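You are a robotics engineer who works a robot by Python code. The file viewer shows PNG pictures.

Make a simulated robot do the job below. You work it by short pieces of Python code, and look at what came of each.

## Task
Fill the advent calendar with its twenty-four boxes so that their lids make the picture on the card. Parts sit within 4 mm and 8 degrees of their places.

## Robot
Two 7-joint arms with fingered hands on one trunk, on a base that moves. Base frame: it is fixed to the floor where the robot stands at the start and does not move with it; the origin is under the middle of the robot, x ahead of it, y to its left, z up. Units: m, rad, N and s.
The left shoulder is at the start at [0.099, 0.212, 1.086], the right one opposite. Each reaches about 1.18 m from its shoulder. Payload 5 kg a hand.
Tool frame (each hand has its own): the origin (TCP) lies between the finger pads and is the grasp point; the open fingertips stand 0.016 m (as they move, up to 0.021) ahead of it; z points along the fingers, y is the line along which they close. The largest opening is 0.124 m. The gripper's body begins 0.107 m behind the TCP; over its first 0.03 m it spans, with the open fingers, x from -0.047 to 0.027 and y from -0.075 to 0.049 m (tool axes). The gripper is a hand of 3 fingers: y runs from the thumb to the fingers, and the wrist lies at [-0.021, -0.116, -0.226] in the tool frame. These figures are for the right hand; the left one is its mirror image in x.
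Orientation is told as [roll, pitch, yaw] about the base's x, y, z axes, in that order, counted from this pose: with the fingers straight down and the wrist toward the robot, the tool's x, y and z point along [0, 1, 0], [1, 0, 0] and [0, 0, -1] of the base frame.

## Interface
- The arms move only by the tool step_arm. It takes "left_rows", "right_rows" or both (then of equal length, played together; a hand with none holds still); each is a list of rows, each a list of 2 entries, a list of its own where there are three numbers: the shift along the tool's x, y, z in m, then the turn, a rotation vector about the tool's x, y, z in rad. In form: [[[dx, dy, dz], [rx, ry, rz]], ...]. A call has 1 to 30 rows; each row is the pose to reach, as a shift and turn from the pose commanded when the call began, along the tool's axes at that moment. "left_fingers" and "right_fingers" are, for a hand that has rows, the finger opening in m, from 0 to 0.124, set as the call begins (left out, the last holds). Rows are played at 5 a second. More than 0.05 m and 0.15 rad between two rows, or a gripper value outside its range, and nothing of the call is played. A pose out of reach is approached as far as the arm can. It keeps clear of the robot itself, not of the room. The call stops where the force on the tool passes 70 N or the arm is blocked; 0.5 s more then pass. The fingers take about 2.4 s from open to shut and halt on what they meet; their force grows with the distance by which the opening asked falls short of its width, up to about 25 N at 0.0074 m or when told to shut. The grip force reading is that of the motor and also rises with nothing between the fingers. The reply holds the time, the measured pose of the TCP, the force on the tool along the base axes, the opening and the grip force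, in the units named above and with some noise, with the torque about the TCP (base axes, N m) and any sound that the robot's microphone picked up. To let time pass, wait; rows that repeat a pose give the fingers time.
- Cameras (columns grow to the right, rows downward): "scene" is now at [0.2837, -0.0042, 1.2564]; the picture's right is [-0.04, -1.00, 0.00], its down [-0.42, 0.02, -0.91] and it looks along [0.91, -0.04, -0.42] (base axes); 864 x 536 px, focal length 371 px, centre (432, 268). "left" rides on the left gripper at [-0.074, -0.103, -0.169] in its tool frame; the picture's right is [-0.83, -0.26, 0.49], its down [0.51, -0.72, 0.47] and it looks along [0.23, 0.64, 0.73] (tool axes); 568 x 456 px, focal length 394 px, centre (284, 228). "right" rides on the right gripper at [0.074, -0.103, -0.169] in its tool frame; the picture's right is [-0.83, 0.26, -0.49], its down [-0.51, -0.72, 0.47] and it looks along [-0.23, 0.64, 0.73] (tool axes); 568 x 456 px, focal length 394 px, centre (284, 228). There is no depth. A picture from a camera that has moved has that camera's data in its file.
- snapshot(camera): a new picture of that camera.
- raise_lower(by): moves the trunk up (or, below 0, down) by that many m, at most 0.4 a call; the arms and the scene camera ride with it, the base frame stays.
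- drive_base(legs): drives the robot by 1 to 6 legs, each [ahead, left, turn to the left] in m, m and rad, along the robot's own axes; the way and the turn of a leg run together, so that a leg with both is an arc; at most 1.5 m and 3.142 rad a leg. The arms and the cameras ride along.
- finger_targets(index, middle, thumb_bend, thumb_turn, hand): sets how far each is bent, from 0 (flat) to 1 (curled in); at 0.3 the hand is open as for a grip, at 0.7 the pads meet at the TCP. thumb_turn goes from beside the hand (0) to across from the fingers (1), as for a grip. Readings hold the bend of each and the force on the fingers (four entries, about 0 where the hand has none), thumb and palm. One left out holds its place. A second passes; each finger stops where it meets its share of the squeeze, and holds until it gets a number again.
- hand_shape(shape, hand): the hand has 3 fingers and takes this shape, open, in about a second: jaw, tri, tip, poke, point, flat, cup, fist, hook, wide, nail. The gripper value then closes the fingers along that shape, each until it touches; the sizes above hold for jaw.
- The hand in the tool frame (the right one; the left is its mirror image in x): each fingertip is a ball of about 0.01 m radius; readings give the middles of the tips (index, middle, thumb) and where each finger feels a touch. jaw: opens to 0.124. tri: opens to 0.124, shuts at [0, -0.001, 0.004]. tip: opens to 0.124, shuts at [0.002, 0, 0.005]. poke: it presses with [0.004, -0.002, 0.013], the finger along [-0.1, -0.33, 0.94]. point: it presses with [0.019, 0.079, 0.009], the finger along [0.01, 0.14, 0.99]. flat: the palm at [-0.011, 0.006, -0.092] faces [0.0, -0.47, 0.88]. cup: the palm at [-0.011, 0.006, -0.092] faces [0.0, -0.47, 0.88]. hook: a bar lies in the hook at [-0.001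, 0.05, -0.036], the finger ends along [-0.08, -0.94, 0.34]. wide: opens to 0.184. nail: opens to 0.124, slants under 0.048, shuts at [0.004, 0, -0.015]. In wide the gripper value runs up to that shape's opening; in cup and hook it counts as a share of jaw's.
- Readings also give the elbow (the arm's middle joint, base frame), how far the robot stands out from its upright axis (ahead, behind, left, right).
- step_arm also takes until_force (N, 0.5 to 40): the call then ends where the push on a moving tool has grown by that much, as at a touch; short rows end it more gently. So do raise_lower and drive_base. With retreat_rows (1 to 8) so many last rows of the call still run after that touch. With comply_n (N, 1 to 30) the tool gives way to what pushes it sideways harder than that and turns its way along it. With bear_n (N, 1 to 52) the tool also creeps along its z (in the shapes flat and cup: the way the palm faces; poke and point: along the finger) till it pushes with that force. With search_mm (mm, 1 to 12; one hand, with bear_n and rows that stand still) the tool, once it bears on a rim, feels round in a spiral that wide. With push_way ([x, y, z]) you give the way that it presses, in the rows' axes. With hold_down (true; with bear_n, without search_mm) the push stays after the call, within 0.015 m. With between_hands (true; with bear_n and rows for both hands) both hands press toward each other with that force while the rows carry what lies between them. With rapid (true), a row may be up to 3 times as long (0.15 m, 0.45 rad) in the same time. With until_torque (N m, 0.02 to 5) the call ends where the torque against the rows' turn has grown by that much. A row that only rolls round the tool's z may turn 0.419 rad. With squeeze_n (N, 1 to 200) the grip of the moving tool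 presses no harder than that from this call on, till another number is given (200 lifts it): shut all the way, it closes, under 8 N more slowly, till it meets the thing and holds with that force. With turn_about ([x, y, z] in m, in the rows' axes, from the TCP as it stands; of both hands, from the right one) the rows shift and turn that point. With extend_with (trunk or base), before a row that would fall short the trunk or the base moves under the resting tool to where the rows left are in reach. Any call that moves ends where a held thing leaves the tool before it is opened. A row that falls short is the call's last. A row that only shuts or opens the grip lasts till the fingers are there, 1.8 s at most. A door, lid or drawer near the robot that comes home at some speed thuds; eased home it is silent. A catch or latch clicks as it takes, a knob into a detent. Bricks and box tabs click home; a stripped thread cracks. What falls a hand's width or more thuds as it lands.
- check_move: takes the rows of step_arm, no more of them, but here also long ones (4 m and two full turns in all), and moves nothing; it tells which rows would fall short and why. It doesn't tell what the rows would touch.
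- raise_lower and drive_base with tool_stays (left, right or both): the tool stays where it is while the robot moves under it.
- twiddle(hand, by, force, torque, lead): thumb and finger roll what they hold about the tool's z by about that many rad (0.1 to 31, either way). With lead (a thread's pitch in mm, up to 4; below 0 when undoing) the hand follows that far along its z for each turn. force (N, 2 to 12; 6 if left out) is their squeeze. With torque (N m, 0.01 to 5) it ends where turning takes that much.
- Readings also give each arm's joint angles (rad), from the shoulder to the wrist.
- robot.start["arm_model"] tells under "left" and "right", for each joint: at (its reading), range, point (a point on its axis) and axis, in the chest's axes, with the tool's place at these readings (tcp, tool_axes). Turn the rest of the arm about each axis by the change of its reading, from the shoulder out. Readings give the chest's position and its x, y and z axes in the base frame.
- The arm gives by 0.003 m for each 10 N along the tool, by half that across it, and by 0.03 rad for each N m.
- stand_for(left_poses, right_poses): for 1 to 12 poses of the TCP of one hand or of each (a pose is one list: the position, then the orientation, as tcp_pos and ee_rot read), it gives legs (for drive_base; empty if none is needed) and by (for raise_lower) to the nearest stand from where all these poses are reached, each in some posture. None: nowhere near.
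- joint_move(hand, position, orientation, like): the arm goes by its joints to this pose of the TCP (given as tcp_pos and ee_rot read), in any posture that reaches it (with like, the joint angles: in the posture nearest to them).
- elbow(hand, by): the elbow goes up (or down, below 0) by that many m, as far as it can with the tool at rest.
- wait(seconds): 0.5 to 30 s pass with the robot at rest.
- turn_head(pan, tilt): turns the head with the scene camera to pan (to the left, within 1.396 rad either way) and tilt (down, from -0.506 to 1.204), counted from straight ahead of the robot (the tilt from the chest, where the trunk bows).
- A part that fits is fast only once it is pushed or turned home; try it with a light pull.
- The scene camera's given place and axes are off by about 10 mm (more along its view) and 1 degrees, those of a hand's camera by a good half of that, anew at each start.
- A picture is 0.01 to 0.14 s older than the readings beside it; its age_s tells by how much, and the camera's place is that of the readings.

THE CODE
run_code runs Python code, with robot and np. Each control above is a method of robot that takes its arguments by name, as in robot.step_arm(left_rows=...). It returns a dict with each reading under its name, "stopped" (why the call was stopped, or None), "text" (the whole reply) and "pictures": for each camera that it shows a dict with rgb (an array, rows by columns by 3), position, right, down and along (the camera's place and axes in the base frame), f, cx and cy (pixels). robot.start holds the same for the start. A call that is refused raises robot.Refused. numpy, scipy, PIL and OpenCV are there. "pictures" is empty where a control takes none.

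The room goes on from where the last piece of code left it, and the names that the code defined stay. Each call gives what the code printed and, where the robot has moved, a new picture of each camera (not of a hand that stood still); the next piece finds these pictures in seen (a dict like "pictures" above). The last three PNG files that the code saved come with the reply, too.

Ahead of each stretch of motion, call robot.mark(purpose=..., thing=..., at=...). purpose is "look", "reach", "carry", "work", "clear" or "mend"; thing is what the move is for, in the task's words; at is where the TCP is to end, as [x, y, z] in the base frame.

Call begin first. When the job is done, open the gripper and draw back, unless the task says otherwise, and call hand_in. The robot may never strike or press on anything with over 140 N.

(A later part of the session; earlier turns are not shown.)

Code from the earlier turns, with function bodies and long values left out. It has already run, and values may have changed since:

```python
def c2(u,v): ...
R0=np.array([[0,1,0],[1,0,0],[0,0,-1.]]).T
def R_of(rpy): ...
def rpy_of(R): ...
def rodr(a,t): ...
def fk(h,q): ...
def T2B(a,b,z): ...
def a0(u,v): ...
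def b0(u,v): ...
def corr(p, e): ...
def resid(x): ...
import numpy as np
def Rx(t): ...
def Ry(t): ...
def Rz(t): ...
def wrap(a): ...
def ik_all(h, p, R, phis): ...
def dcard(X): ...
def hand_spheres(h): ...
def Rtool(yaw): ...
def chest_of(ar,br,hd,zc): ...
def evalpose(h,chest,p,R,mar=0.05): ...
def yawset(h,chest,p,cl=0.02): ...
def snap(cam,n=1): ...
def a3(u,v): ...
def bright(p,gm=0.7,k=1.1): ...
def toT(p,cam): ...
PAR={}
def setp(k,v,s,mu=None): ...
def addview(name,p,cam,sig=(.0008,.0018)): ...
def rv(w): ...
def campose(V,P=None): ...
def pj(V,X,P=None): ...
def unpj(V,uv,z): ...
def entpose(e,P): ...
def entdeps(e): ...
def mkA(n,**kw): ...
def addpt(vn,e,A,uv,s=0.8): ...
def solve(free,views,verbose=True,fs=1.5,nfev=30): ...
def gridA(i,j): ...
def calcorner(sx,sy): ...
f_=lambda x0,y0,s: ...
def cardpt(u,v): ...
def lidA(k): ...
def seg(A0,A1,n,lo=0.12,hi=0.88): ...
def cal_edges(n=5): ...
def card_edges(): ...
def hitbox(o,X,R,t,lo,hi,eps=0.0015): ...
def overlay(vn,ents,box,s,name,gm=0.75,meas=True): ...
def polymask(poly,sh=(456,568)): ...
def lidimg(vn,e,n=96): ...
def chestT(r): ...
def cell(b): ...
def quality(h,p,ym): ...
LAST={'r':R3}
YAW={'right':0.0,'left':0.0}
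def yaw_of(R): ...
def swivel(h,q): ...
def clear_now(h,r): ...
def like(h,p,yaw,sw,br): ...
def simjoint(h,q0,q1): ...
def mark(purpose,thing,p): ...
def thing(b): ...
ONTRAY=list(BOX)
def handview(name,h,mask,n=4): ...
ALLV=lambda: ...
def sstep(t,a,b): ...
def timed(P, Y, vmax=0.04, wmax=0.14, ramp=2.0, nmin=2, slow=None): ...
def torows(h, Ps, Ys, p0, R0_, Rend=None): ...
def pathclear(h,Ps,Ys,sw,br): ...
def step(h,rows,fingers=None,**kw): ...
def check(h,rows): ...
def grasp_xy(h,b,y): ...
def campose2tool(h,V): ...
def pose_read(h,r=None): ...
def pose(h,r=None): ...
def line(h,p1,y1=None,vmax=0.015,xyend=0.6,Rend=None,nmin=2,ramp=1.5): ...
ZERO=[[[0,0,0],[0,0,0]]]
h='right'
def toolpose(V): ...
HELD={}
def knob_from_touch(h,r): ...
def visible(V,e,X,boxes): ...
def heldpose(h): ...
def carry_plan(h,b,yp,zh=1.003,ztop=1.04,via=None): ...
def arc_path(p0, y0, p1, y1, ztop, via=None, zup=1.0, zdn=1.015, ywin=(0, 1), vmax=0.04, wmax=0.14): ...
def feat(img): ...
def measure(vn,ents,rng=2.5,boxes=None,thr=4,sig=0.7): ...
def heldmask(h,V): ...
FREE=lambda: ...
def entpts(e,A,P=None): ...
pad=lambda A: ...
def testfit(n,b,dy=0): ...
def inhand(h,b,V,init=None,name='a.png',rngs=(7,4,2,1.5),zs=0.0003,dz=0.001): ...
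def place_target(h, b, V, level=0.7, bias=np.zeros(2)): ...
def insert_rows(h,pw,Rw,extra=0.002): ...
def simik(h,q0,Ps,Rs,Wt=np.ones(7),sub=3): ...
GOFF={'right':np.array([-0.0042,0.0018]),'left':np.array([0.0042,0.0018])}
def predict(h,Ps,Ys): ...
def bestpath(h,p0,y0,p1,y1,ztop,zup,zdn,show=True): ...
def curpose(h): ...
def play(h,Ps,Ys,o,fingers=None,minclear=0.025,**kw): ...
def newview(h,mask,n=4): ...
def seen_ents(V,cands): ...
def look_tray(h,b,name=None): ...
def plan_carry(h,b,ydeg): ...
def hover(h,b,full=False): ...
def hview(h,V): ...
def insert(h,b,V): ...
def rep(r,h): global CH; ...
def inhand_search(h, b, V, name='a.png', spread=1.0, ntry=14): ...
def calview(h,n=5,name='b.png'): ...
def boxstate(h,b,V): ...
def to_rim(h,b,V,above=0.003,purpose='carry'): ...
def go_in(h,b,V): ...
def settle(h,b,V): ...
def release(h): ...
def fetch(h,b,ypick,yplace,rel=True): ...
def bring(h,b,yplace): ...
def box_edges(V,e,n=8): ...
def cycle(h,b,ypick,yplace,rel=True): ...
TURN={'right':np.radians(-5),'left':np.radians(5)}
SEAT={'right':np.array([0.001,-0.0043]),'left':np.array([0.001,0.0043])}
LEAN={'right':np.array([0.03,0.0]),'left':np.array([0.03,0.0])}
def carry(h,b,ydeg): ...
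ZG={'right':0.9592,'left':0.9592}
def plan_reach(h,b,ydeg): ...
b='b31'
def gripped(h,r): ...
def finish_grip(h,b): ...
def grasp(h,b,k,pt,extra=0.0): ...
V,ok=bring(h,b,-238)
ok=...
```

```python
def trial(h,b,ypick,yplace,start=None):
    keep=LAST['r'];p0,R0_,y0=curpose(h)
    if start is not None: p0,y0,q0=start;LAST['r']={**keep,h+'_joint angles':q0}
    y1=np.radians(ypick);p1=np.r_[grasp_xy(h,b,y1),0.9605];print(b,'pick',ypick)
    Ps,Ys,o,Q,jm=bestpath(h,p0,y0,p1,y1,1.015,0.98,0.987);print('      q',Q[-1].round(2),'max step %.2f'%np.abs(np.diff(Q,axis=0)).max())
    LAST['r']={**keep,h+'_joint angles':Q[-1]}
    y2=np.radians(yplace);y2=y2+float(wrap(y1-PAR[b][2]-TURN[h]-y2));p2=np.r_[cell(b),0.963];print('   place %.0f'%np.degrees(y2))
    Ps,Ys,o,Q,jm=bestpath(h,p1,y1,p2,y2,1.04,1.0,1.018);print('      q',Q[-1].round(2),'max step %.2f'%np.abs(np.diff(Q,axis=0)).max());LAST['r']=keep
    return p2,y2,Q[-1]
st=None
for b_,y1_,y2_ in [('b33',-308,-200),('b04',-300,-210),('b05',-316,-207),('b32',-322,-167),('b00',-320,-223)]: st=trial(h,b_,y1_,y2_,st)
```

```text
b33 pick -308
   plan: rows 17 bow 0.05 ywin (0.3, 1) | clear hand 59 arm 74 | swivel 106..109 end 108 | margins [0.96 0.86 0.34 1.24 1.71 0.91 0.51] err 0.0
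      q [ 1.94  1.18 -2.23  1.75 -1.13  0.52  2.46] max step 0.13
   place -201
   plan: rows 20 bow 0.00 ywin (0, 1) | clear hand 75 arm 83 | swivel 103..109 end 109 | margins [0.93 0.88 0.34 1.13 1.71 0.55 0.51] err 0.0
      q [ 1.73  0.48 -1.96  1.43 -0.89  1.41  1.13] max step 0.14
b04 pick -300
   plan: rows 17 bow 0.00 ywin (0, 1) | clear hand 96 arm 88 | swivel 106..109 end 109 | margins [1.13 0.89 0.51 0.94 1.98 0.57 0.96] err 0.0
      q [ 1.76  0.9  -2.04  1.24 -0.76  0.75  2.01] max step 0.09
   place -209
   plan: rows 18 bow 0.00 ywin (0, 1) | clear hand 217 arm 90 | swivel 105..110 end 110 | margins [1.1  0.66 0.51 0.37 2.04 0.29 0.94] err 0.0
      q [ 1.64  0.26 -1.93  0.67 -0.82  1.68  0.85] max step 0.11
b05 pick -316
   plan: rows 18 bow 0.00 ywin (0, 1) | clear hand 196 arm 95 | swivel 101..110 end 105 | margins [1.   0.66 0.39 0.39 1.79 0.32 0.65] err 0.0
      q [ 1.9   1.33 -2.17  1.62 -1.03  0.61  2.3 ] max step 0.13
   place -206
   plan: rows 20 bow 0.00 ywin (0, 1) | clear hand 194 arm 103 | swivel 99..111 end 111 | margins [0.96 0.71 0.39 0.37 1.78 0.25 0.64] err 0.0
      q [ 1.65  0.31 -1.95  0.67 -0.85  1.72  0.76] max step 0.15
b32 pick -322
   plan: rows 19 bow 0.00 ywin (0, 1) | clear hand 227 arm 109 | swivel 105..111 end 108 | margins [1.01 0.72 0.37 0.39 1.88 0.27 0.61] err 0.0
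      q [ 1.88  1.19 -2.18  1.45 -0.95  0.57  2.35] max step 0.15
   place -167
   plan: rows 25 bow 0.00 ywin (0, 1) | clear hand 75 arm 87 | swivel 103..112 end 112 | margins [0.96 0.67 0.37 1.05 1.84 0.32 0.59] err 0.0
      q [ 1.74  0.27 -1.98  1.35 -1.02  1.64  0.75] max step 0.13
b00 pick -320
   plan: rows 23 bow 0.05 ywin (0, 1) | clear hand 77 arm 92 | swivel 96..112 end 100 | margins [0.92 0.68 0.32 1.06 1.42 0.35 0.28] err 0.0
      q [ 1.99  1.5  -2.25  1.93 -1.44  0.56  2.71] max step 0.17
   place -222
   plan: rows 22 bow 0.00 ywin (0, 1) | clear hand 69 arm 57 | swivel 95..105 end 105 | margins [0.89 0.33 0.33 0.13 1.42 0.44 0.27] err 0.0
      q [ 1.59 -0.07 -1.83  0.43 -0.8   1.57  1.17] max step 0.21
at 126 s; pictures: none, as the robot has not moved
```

```python
b='b33';V,ok=cycle(h,b,-308,-200)
```

```text
plan: rows 17 bow 0.05 ywin (0.3, 1) | clear hand 59 arm 74 | swivel 106..109 end 108 | margins [0.96 0.86 0.34 1.24 1.71 0.91 0.51] err 0.0
   check: every row is in reach
t128.7 right stop: - p [1.1177 0.9333 0.9667] yaw -238.2 tilt [-0.92  1.75] F [-0.8, 0.3, -0.6] w 0.0322 g 0.1
   q [1.714, 0.476, -1.929, 1.531, -0.846, 0.967, 1.723] swivel 107 clear hand 66 arm 66 chest z 1.373 {}
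   plan: rows 16 bow 0.05 ywin (0.3, 1) | clear hand 60 arm 77 | swivel 105..109 end 108 | margins [0.97 0.87 0.34 1.25 1.71 0.91 0.51] err 0.0
   check: every row is in reach
t132.3 right stop: - p [1.1438 0.5279 0.9574] yaw -308.1 tilt [-0.26  0.4 ] F [-0.1, -0.1, 0.0] w 0.0322 g 0.0
   q [1.909, 1.187, -2.204, 1.737, -1.126, 0.531, 2.442] swivel 108 clear hand 146 arm 205 chest z 1.373 {}
   view r40 shift [ 0.9 -0.3  0.3] knob in tool [-4.   1.3] TCP over lid 17.3 med 0.34 out 0.08
t134.1 right stop: - p [1.144  0.5272 0.9603] yaw -308.0 tilt [-0.15  0.43] F [-0.5, 0.4, 0.4] w 0.0046 g 9.8
   q [1.864, 1.199, -2.143, 1.738, -1.157, 0.552, 2.459] swivel 106 clear hand 146 arm 206 chest z 1.375 {'right_touch': [[0.0023, 0.0058, 0.0043], [-0.0095, 0.0078, 0.0036], [-0.0019, -0.0018, 0.0026]]}
   fingers [4.4, 4.5, 0.0, 0.0, 6.1, 0.1]
   place yaw -201
   plan: rows 18 bow 0.00 ywin (0, 1) | clear hand 76 arm 103 | swivel 102..106 end 106 | margins [1.   0.92 0.42 1.16 1.68 0.53 0.49] err 0.0
   check: every row is in reach
t138.2 right stop: - p [1.1174 0.8188 1.002 ] yaw -201.2 tilt [-1.58  0.45] F [0.6, -0.9, -1.4] w 0.0026 g 10.0
   q [1.74, 0.515, -1.892, 1.454, -0.881, 1.485, 1.175] swivel 106 clear hand 90 arm 100 chest z 1.372 {'right_touch': [[0.0014, 0.0051, 0.0045], [-0.0097, 0.0074, 0.0042], [-0.0032, -0.0011, 0.0038]]}
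   target [1.1199 0.8185 1.0035] fingers [5.6, 7.1, 0.0, 0.1, 7.0, 0.1]
   view r41 shift [1.1 0.6 0. ] [-0.04  0.03 -0.09] n 131 med 0.22 out 0.04
   in hand: xy [ 3.3 -3.7] bottom [ 2.2 -2.9] (touch [ 4.7 -4.5] ) z -18.7 yaw -155.5 (was -159.1) tilt [-1.  -1.9] score 0.57 agree 14/14 spread 0.1 n 76 med 0.31 out 0.04
   bottom vs cell [-4.2  0.2 12. ] lowest 11.2 yaw 3.6 tilt [0.5 1.4] least gap -4.0
fit ok True
   move [ 3.3 -1.5 -8.5] turn [ 0.2 -1.4  3.5]
t139.1 right stop: - p [1.1225 0.8167 0.9946] yaw -204.7 tilt [-0.82  1.57] F [-0.9, 1.1, -1.1] w 0.0025 g 10.4
   q [1.726, 0.536, -1.885, 1.456, -0.88, 1.438, 1.192] swivel 105 clear hand 98 arm 97 chest z 1.373 {'right_touch': [[0.0015, 0.0051, 0.0037], [-0.0107, 0.0082, 0.005], [-0.003, -0.0024, 0.0026]]}
   view r42 shift [ 0.8  1.3 -0.6] [ 0.03  0.03 -0.07] n 130 med 0.29 out 0.02
   bottom vs cell [1.6 0.  4. ] lowest 3.8 yaw 0.1 tilt [-0.2  0.3] least gap 0.1
t141.6 right stop: - p [1.1214 0.8173 0.9648] yaw -204.7 tilt [-0.77  1.61] F [-0.6, 0.6, 2.0] w 0.0009 g 7.0
   q [1.688, 0.527, -1.894, 1.436, -0.902, 1.414, 1.171] swivel 105 clear hand 112 arm 79 chest z 1.373 {'right_touch': [[0.0008, 0.0058, 0.0051], [-0.0087, 0.0076, 0.0053], [-0.0029, -0.0019, 0.0045]]}
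   view r43 shift [-0.4  0.1 -1. ] [ 0.05  0.04 -0.04] n 119 med 0.28 out 0.01
   shift asked [-1.5 -0.1] lid vs cell mm [-0.8 -0.3 -0.2]
SEATED b33
at 142 s; pictures: scene, right, b.png, a.png, c.png
```

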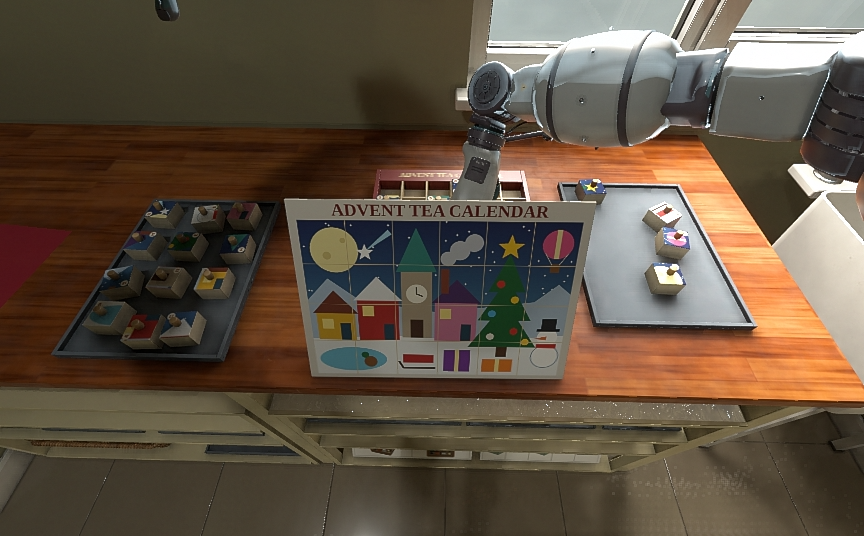

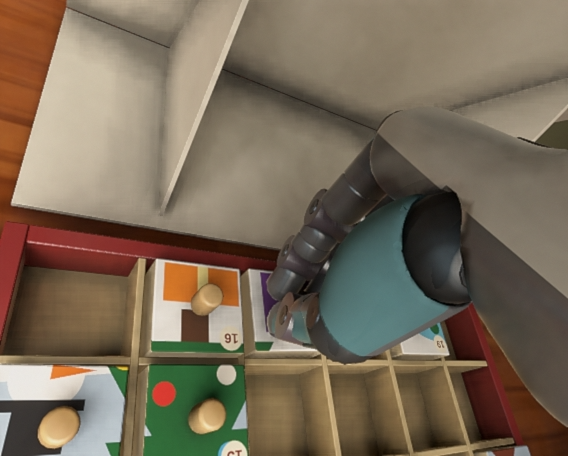

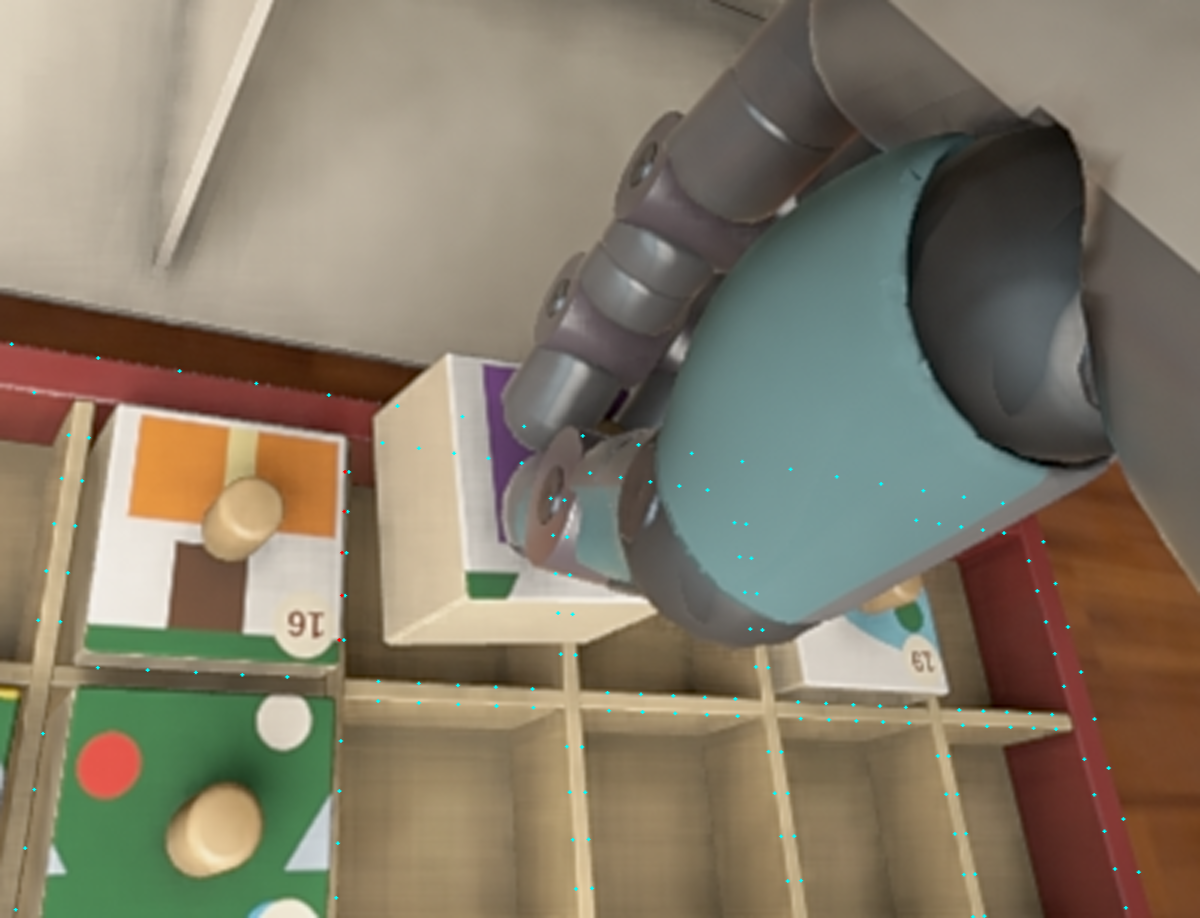

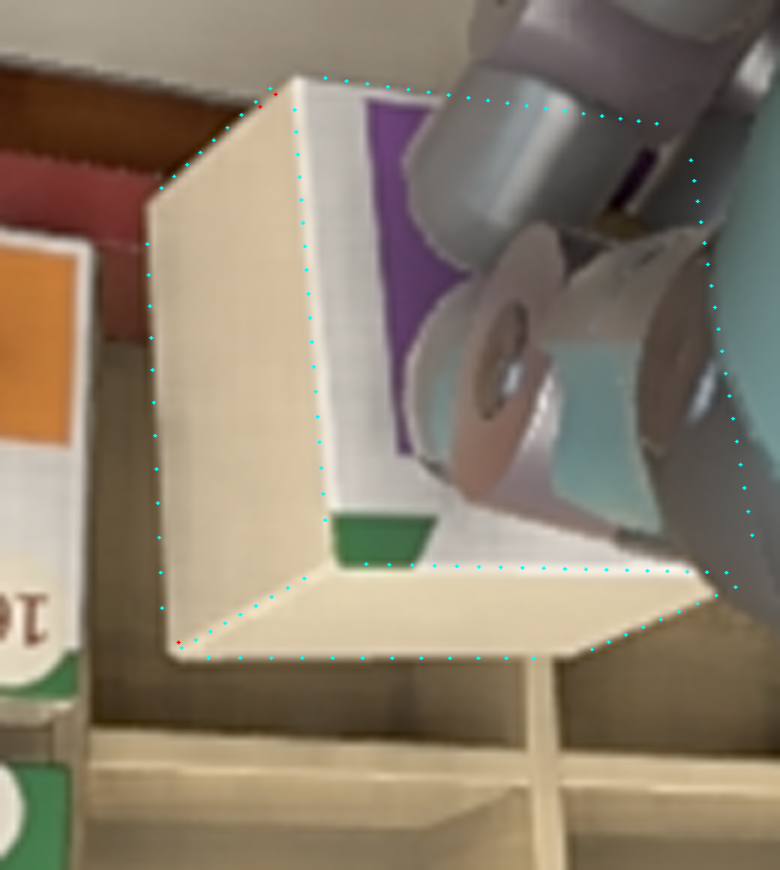

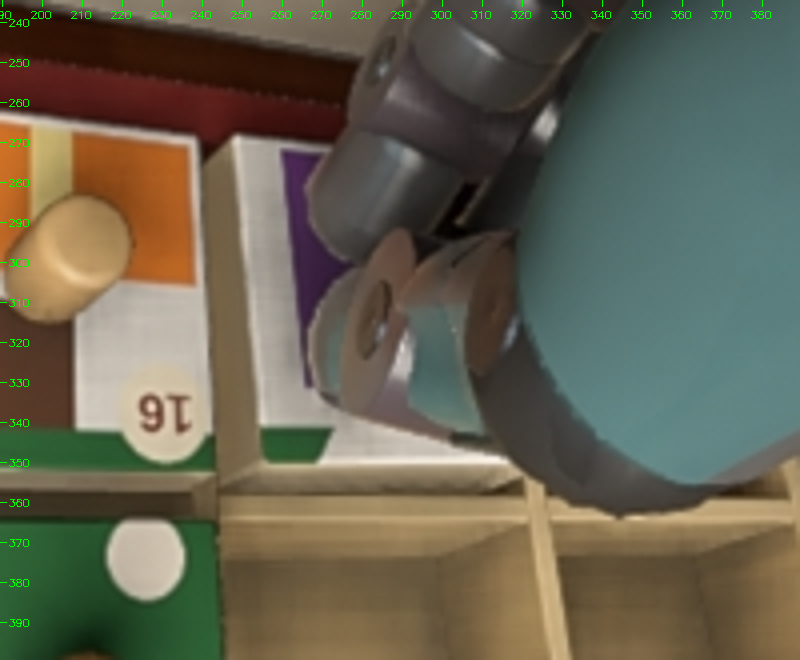

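```python
b='b32';V,ok=cycle(h,b,-325,-170)
```

```text
plan: rows 19 bow 0.00 ywin (0, 1) | clear hand 94 arm 84 | swivel 102..106 end 106 | margins [1.06 0.92 0.46 1.15 1.77 0.58 0.49] err 0.0
   check: every row is in reach
t144.2 right stop: - p [1.1231 0.8177 0.9672] yaw -204.7 tilt [-0.66  1.61] F [-0.6, -0.2, -0.4] w 0.0382 g 0.0
   q [1.693, 0.527, -1.892, 1.436, -0.901, 1.419, 1.173] swivel 105 clear hand 112 arm 81 chest z 1.373 {}
   plan: rows 19 bow 0.00 ywin (0, 1) | clear hand 95 arm 86 | swivel 102..106 end 106 | margins [1.06 0.92 0.46 1.15 1.77 0.58 0.49] err 0.0
   check: every row is in reach
t148.4 right stop: - p [1.2091 0.3892 0.9622] yaw -324.9 tilt [ 0.17 -0.06] F [-0.6, 0.7, 0.8] w 0.0382 g 0.1
   q [1.843, 1.208, -2.117, 1.471, -1.058, 0.559, 2.47] swivel 106 clear hand 255 arm 325 chest z 1.374 {}
   view r44 shift [-0.9  1.9 -0.6] knob in tool [-4.2  3.9] TCP over lid 21.3 med 0.53 out 0.17
t150.3 right stop: - p [1.2106 0.3921 0.9595] yaw -325.0 tilt [ 0.26 -0.14] F [-0.3, 0.5, -0.1] w 0.0029 g 5.0
   q [1.84, 1.206, -2.117, 1.471, -1.058, 0.555, 2.47] swivel 106 clear hand 252 arm 321 chest z 1.373 {'right_touch': [[0.0013, 0.004, 0.0049], None, [-0.0032, -0.0055, 0.0043]]}
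t151.1 right stop: - p [1.2106 0.3926 0.9592] yaw -325.0 tilt [ 0.27 -0.15] F [0.5, 0.4, -0.2] w 0.0032 g 7.5
   q [1.84, 1.204, -2.117, 1.471, -1.059, 0.553, 2.471] swivel 106 clear hand 252 arm 321 chest z 1.373 {'right_touch': [[0.0015, 0.0052, 0.003], [-0.0098, 0.0053, 0.006], [-0.0017, -0.0055, 0.0041]]}
   fingers [3.4, 4.4, 0.0, 0.0, 5.4, 0.0]
   place yaw -170
   plan: rows 24 bow 0.00 ywin (0, 1) | clear hand 78 arm 106 | swivel 101..109 end 109 | margins [1.02 0.72 0.45 1.08 1.76 0.31 0.48] err 0.0
   check: every row is in reach
t156.4 right stop: - p [1.1228 0.875  1.0028] yaw -170.1 tilt [-1.68 -0.27] F [-0.1, 0.2, -0.1] w 0.0011 g 6.8
   q [1.744, 0.304, -1.904, 1.353, -0.988, 1.71, 0.815] swivel 109 clear hand 93 arm 102 chest z 1.374 {'right_touch': [[0.0011, 0.0039, 0.0039], [-0.0099, 0.0066, 0.0048], [-0.0034, -0.0047, 0.0032]]}
   target [1.1226 0.8751 1.0035] fingers [3.4, 6.0, 0.1, 0.0, 5.9, 0.1]
   view r45 shift [-1.4  0.9 -0.2] [0.13 0.07 0.05] n 132 med 0.27 out 0.00
   in hand: xy [ 1.3 -4.3] bottom [ 1.  -4.6] (touch [ 1.8 -5. ] ) z -18.0 yaw 168.8 (was 169.6) tilt [-0.4  0.7] score 0.56 agree 13/14 spread 0.0 n 87 med 0.14 out 0.01
   bottom vs cell [-2.5  1.1 13.2] lowest 12.4 yaw -0.9 tilt [ 1.3 -0.5] least gap -1.2
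fit ok True
   move [ 1.3 -0.6 -9.6] turn [ 1.3  0.7 -0.9]
t157.2 right stop: - p [1.1248 0.8757 0.9934] yaw -169.3 tilt [-0.42 -0.64] F [-0.3, -0.4, -0.1] w 0.0011 g 7.3
   q [1.74, 0.3, -1.911, 1.354, -1.014, 1.695, 0.808] swivel 109 clear hand 96 arm 101 chest z 1.374 {'right_touch': [[0.0016, 0.0047, 0.0039], [-0.0097, 0.0061, 0.005], [-0.0027, -0.0043, 0.0037]]}
   view r46 shift [-0.8  0.6  1.1] [0.16 0.06 0.12] n 137 med 0.25 out 0.00
   bottom vs cell [1.2 1.1 5. ] lowest 4.9 yaw -0.1 tilt [ 0.1 -0.2] least gap 0.5
t160.2 right stop: stopped in row 11 (right hand): the force on the tool changed by as much as p [1.1234 0.8751 0.963 ] yaw -169.2 tilt [-0.41 -0.58] F [-1.0, -0.4, 1.3] w 0.0018 g 8.1
   q [1.702, 0.293, -1.923, 1.337, -1.042, 1.669, 0.792] swivel 109 clear hand 110 arm 79 chest z 1.374 {'right_touch': [[0.0015, 0.0045, 0.0041], [-0.0093, 0.0058, 0.0049], [-0.0033, -0.0038, 0.0029]]}
   view r47 shift [-0.8 -0.5 -0.3] [0.08 0.04 0.03] n 108 med 0.26 out 0.06
   shift asked [-1.3 -1. ] lid vs cell mm [-0.1 -0.7 -0.8]
SEATED b32
at 160 s; pictures: scene, right, b.png, a.png, c.png
```

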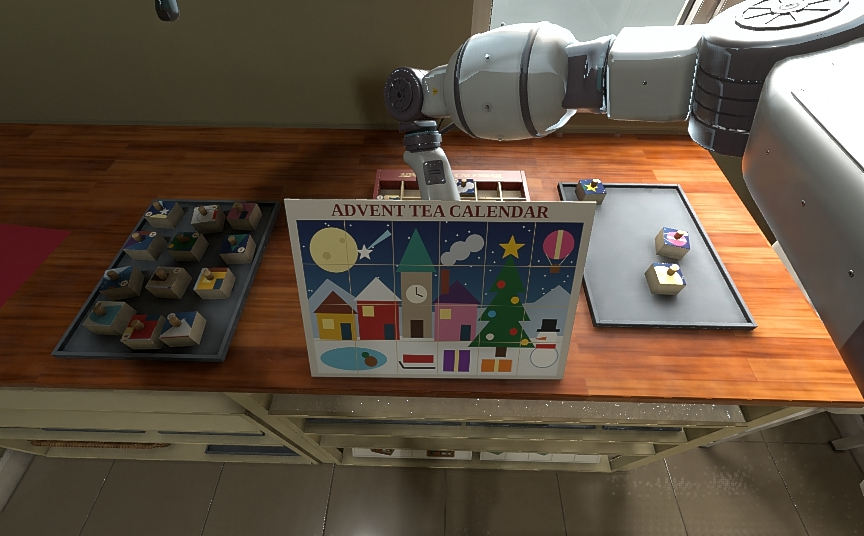

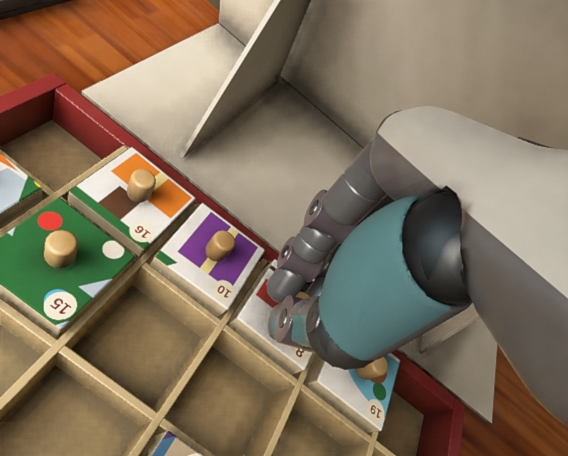

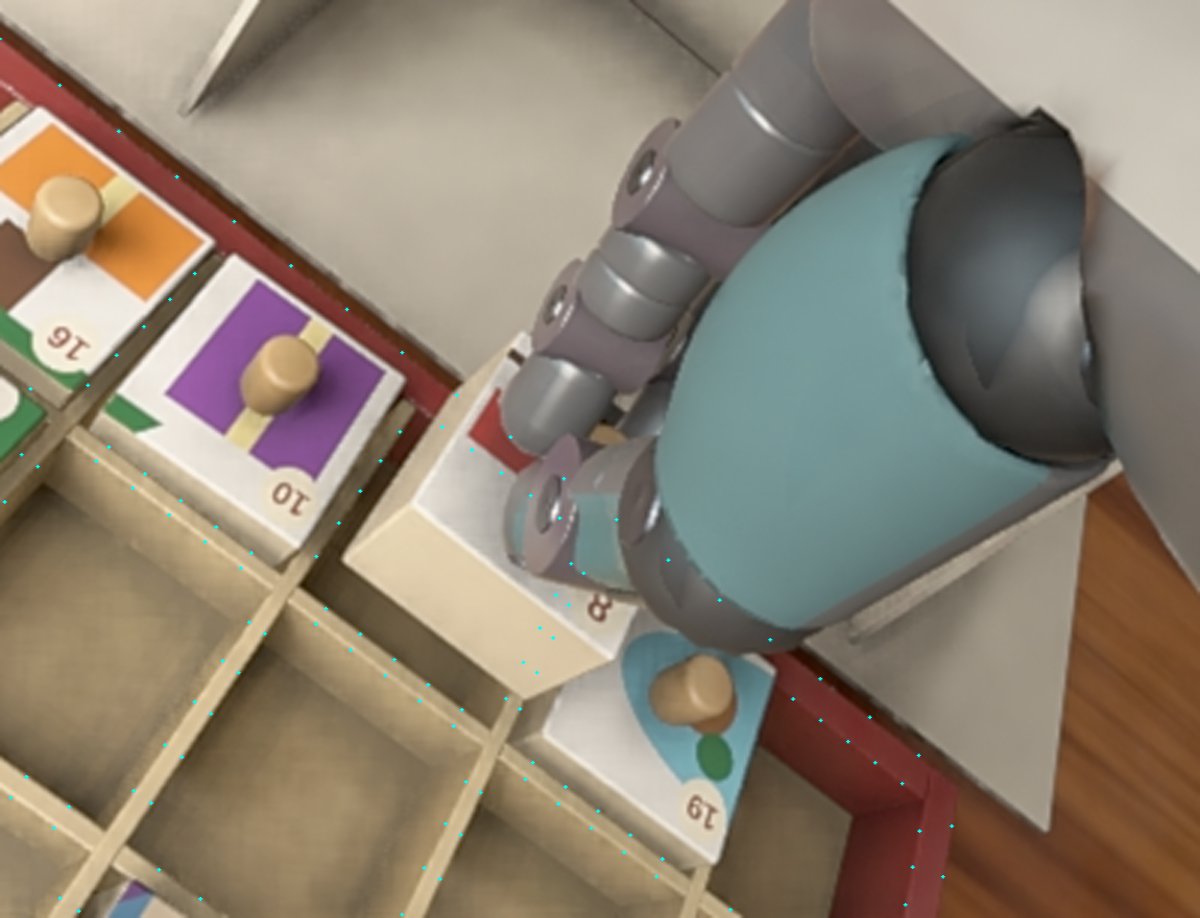

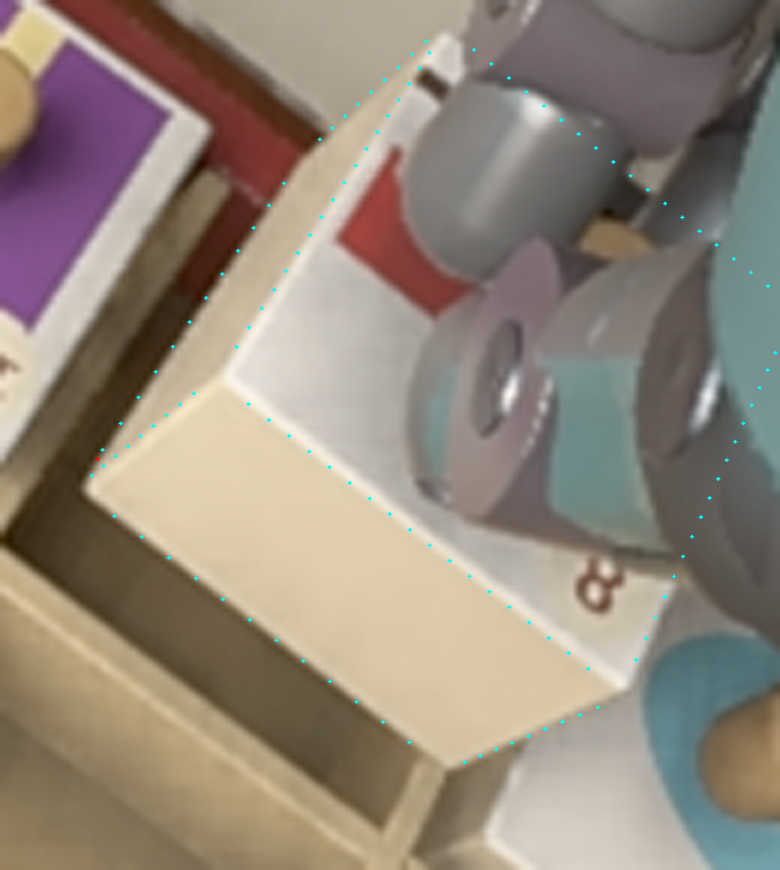

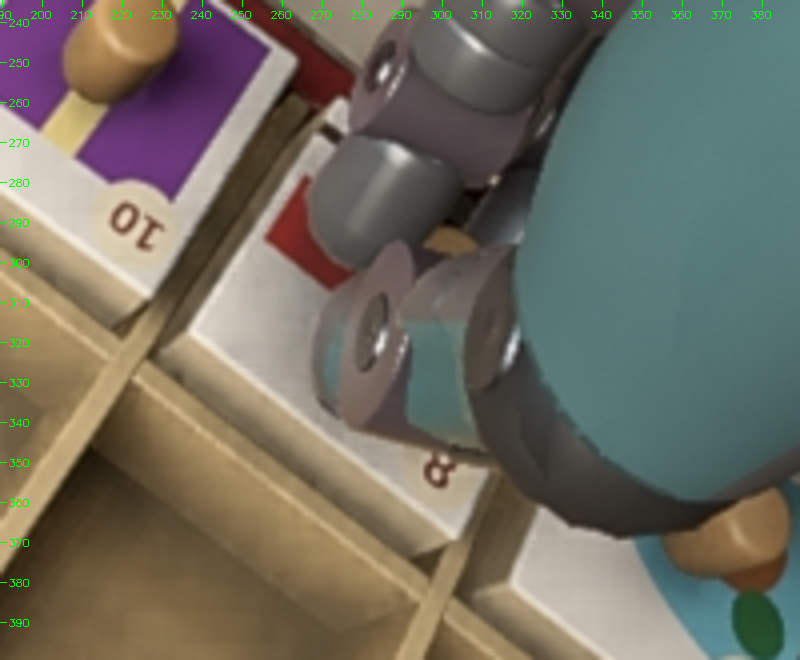

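```python
for y1_,y2_ in [(-322,-225),(-327,-230),(-170,-73),(-140,-43),(-110,-13)]:
    try: trial(h,'b00',y1_,y2_)
    except Exception as e: print(e)
```

```text
b00 pick -322
   plan: rows 23 bow 0.05 ywin (0, 1) | clear hand 79 arm 85 | swivel 96..109 end 100 | margins [1.02 0.7  0.43 1.05 1.37 0.33 0.21] err 0.0
      q [ 1.88  1.51 -2.14  1.94 -1.49  0.55  2.78] max step 0.17
   place -224
   plan: rows 22 bow 0.00 ywin (0, 1) | clear hand 65 arm 56 | swivel 94..102 end 102 | margins [0.99 0.36 0.44 0.18 1.37 0.46 0.21] err 0.0
      q [ 1.58 -0.04 -1.78  0.48 -0.85  1.54  1.22] max step 0.20
b00 pick -327
   plan: rows 24 bow 0.05 ywin (0, 1) | clear hand 78 arm 85 | swivel 95..109 end 100 | margins [1.01 0.7  0.41 1.05 1.24 0.33 0.03] err 0.0
      q [ 1.9   1.52 -2.16  1.97 -1.62  0.54  2.97] max step 0.18
   place -229
   plan: rows 23 bow 0.00 ywin (0, 0.7) | clear hand 90 arm 61 | swivel 94..103 end 103 | margins [0.98 0.41 0.42 0.27 1.24 0.54 0.03] err 0.0
      q [ 1.59  0.01 -1.8   0.57 -0.81  1.46  1.31] max step 0.16
b00 pick -170
   plan: rows 16 bow 0.05 ywin (0, 1) | clear hand 76 arm 85 | swivel 105..109 end 107 | margins [1.1  0.7  0.5  1.05 1.56 0.21 2.2 ] err 0.0
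      q [ 1.81  1.02 -2.07  1.6  -1.31  1.74  0.36] max step 0.07
   place -72
   plan: rows 22 bow 0.00 ywin (0, 1) | clear hand 85 arm 88 | swivel 104..119 end 119 | margins [1.06 0.32 0.5  0.73 1.09 0.14 2.25] err 0.0
      q [ 1.73 -0.08 -2.04  1.03 -1.77  1.64 -0.74] max step 0.11
b00 pick -140
   plan: rows 16 bow 0.05 ywin (0, 1) | clear hand 73 arm 85 | swivel 107..109 end 109 | margins [1.05 0.7  0.43 1.05 1.29 0.18 2.2 ] err 0.0
      q [ 1.86  1.   -2.13  1.74 -1.57  1.75  0.02] max step 0.08
   place -42
   plan: rows 22 bow 0.00 ywin (0, 1) | clear hand 76 arm 84 | swivel 106..119 end 119 | margins [1.01 0.45 0.43 0.99 0.87 0.15 1.95] err 0.0
      q [ 1.78  0.05 -2.05  1.29 -1.99  1.42 -1.03] max step 0.10
b00 pick -110
   plan: rows 16 bow 0.05 ywin (0, 1) | clear hand 68 arm 73 | swivel 108..110 end 110 | margins [0.99 0.7  0.34 1.05 1.   0.19 2.2 ] err 0.0
      q [ 1.92  1.04 -2.22  1.91 -1.86  1.69 -0.31] max step 0.11
   place -12
   plan: rows 23 bow 0.00 ywin (0.3, 1) | clear hand 70 arm 75 | swivel 108..119 end 119 | margins [0.95 0.57 0.35 1.15 0.71 0.2  1.6 ] err 0.0
      q [ 1.81  0.17 -2.08  1.45 -2.15  1.12 -1.36] max step 0.12
at 160 s; pictures: none, as the robot has not moved
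```

```python
st=trial(h,'b00',-170,-73)
st1=trial(h,'b04',-115,-24,st);trial(h,'b05',-133,-24,st1)
st1=trial(h,'b04',-160,-69,st);trial(h,'b05',-178,-69,st1)
b='b00';V,ok=cycle(h,b,-170,-73)
```

```text
b00 pick -170
   plan: rows 16 bow 0.05 ywin (0, 1) | clear hand 76 arm 85 | swivel 105..109 end 107 | margins [1.1  0.7  0.5  1.05 1.56 0.21 2.2 ] err 0.0
      q [ 1.81  1.02 -2.07  1.6  -1.31  1.74  0.36] max step 0.07
   place -72
   plan: rows 22 bow 0.00 ywin (0, 1) | clear hand 85 arm 88 | swivel 104..119 end 119 | margins [1.06 0.32 0.5  0.73 1.09 0.14 2.25] err 0.0
      q [ 1.73 -0.08 -2.04  1.03 -1.77  1.64 -0.74] max step 0.11
b04 pick -115
   plan: rows 17 bow 0.00 ywin (0, 1) | clear hand 160 arm 94 | swivel 115..119 end 116 | margins [1.13 0.33 0.48 0.74 1.09 0.27 2.26] err 0.0
      q [ 1.76  0.52 -2.09  1.1  -1.66  1.68 -0.56] max step 0.06
   place -24
   plan: rows 18 bow 0.00 ywin (0, 1) | clear hand 99 arm 73 | swivel 115..118 end 118 | margins [1.   0.92 0.4  0.81 0.65 0.27 1.66] err 0.0
      q [ 1.87  0.52 -2.16  1.64 -2.21  1.11 -1.29] max step 0.08
b05 pick -133
   plan: rows 18 bow 0.00 ywin (0, 1) | clear hand 100 arm 78 | swivel 110..118 end 112 | margins [1.02 0.92 0.41 1.17 0.66 0.23 1.69] err 0.0
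      q [ 1.84  0.9  -2.14  1.47 -1.63  1.72 -0.27] max step 0.10
   place -23
   plan: rows 20 bow 0.00 ywin (0, 1) | clear hand 98 arm 69 | swivel 109..117 end 117 | margins [0.98 1.02 0.4  1.18 0.62 0.2  1.59] err 0.0
      q [ 1.87  0.62 -2.17  1.67 -2.24  1.07 -1.36] max step 0.10
b04 pick -160
   plan: rows 17 bow 0.00 ywin (0, 1) | clear hand 160 arm 94 | swivel 109..119 end 110 | margins [1.17 0.33 0.53 0.34 1.09 0.07 2.26] err 0.0
      q [ 1.64  0.4  -1.95  0.64 -1.37  1.89 -0.14] max step 0.08
   place -69
   plan: rows 18 bow 0.00 ywin (0, 1) | clear hand 152 arm 96 | swivel 109..117 end 117 | margins [1.07 0.75 0.48 0.36 0.94 0.05 2.19] err 0.0
      q [ 1.81  0.35 -2.09  1.42 -1.92  1.53 -0.79] max step 0.09
b05 pick -178
   plan: rows 18 bow 0.00 ywin (0, 1) | clear hand 153 arm 101 | swivel 106..117 end 108 | margins [1.1  0.76 0.48 0.9  0.95 0.14 2.21] err 0.0
      q [ 1.73  0.89 -2.    1.2  -1.26  1.8   0.24] max step 0.09
   place -68
   plan: rows 20 bow 0.00 ywin (0, 1) | clear hand 150 arm 91 | swivel 105..116 end 116 | margins [1.06 0.85 0.47 0.91 0.9  0.1  2.14] err 0.0
      q [ 1.81  0.45 -2.09  1.47 -1.96  1.5  -0.83] max step 0.09
   plan: rows 16 bow 0.05 ywin (0, 1) | clear hand 76 arm 85 | swivel 105..109 end 107 | margins [1.1  0.7  0.5  1.05 1.56 0.21 2.2 ] err 0.0
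   check: every row is in reach
t162.7 right stop: - p [1.1245 0.8737 0.966 ] yaw -169.2 tilt [-0.25 -0.65] F [-0.7, 0.5, -0.1] w 0.0336 g 0.1
   q [1.707, 0.293, -1.922, 1.337, -1.04, 1.674, 0.794] swivel 109 clear hand 109 arm 82 chest z 1.374 {}
   plan: rows 16 bow 0.05 ywin (0, 1) | clear hand 77 arm 87 | swivel 105..109 end 107 | margins [1.1  0.7  0.5  1.05 1.56 0.21 2.2 ] err 0.0
   check: every row is in reach
t166.3 right stop: - p [1.0508 0.4391 0.9621] yaw -170.2 tilt [-0.2  -0.11] F [0.1, 0.9, -1.1] w 0.0332 g 0.1
   q [1.808, 1.019, -2.068, 1.604, -1.302, 1.74, 0.367] swivel 107 clear hand 183 arm 186 chest z 1.374 {}
   view r48 shift [1.1 1.1 0.3] knob in tool [-3.2  0.5] TCP over lid 22.1 med 0.40 out 0.06
t168.1 right stop: - p [1.0533 0.4389 0.9591] yaw -170.1 tilt [-0.15 -0.06] F [0.4, -0.3, 0.3] w 0.0014 g 6.9
   q [1.803, 1.016, -2.066, 1.595, -1.304, 1.737, 0.361] swivel 107 clear hand 184 arm 187 chest z 1.374 {'right_touch': [[0.0009, 0.0013, 0.004], [-0.0108, 0.0052, 0.0045], [-0.0021, -0.0064, 0.0036]]}
   fingers [6.1, 5.9, 0.0, 0.0, 7.5, 0.0]
   place yaw -73
   plan: rows 21 bow 0.00 ywin (0, 1) | clear hand 86 arm 115 | swivel 104..119 end 119 | margins [1.07 0.33 0.5  0.74 1.11 0.14 2.24] err 0.0
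   check: every row is in reach
t173.5 right stop: - p [1.2908 0.9927 1.0039] yaw -73.0 tilt [ 0.48 -1.36] F [0.0, 0.0, -0.4] w 0.0 g 9.5
   q [1.723, -0.056, -1.909, 1.04, -1.874, 1.759, -0.763] swivel 112 clear hand 167 arm 101 chest z 1.372 {'right_touch': [[0.0026, 0.0012, 0.0041], [-0.0105, 0.0058, 0.0042], [-0.002, -0.0044, 0.0041]]}
   target [1.2931 0.9926 1.0035] fingers [3.5, 7.1, 0.0, 0.0, 8.6, 0.0]
   view r49 shift [0.2 1.6 0.4] [ 0.04  0.02 -0.01] n 99 med 0.21 out 0.00
   in hand: xy [ 0.6 -5.4] bottom [-1.1 -4.8] (touch [ 1.9 -4.3] ) z -17.9 yaw 71.5 (was 72.6) tilt [-0.1  3. ] score 0.54 agree 8/14 spread 0.3 n 71 med 0.29 out 0.07
   bottom vs cell [-2.8  2.6 14.9] lowest 14.0 yaw -1.2 tilt [-0.6 -1.6] least gap -1.6
fit ok True
   move [  3.3  -1.3 -11.4] turn [-1.  -0.9 -1.2]
t174.4 right stop: - p [1.2958 0.9897 0.9911] yaw -71.8 tilt [ 0.24 -2.51] F [-0.6, 0.0, -0.9] w 0.0 g 9.3
   q [1.658, -0.056, -1.838, 1.005, -1.984, 1.796, -0.819] swivel 106 clear hand 167 arm 80 chest z 1.374 {'right_touch': [[0.0017, 0.0012, 0.0046], [-0.0105, 0.0056, 0.0047], [-0.0026, -0.0054, 0.0031]]}
   view r50 shift [-0.5  2.2  1.4] [-0.01  0.1   0.01] n 80 med 0.21 out 0.01
   bottom vs cell [ 1.2 -0.9  3.3] lowest 3.0 yaw 0.1 tilt [-0.2 -0.4] least gap 0.5
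t177.2 right stop: stopped in row 11 (right hand): the force on the tool changed by as much as p [1.2955 0.9917 0.9625] yaw -71.7 tilt [ 0.27 -2.47] F [-0.7, 1.0, -0.2] w 0.0004 g 10.4
   q [1.559, -0.058, -1.726, 0.972, -2.138, 1.829, -0.848] swivel 98 clear hand 163 arm 41 chest z 1.374 {'right_touch': [[0.003, -0.0002, 0.0039], [-0.0102, 0.004, 0.0041], [-0.0024, -0.0067, 0.0039]]}
   view r51 shift [-0.6  1.8  1.1] [ 0.    0.06 -0.09] n 74 med 0.20 out 0.00
   shift asked [-1.  1.] lid vs cell mm [0.7 0.4 0.2]
SEATED b00
at 177 s; pictures: scene, right, b.png, a.png, c.png
```

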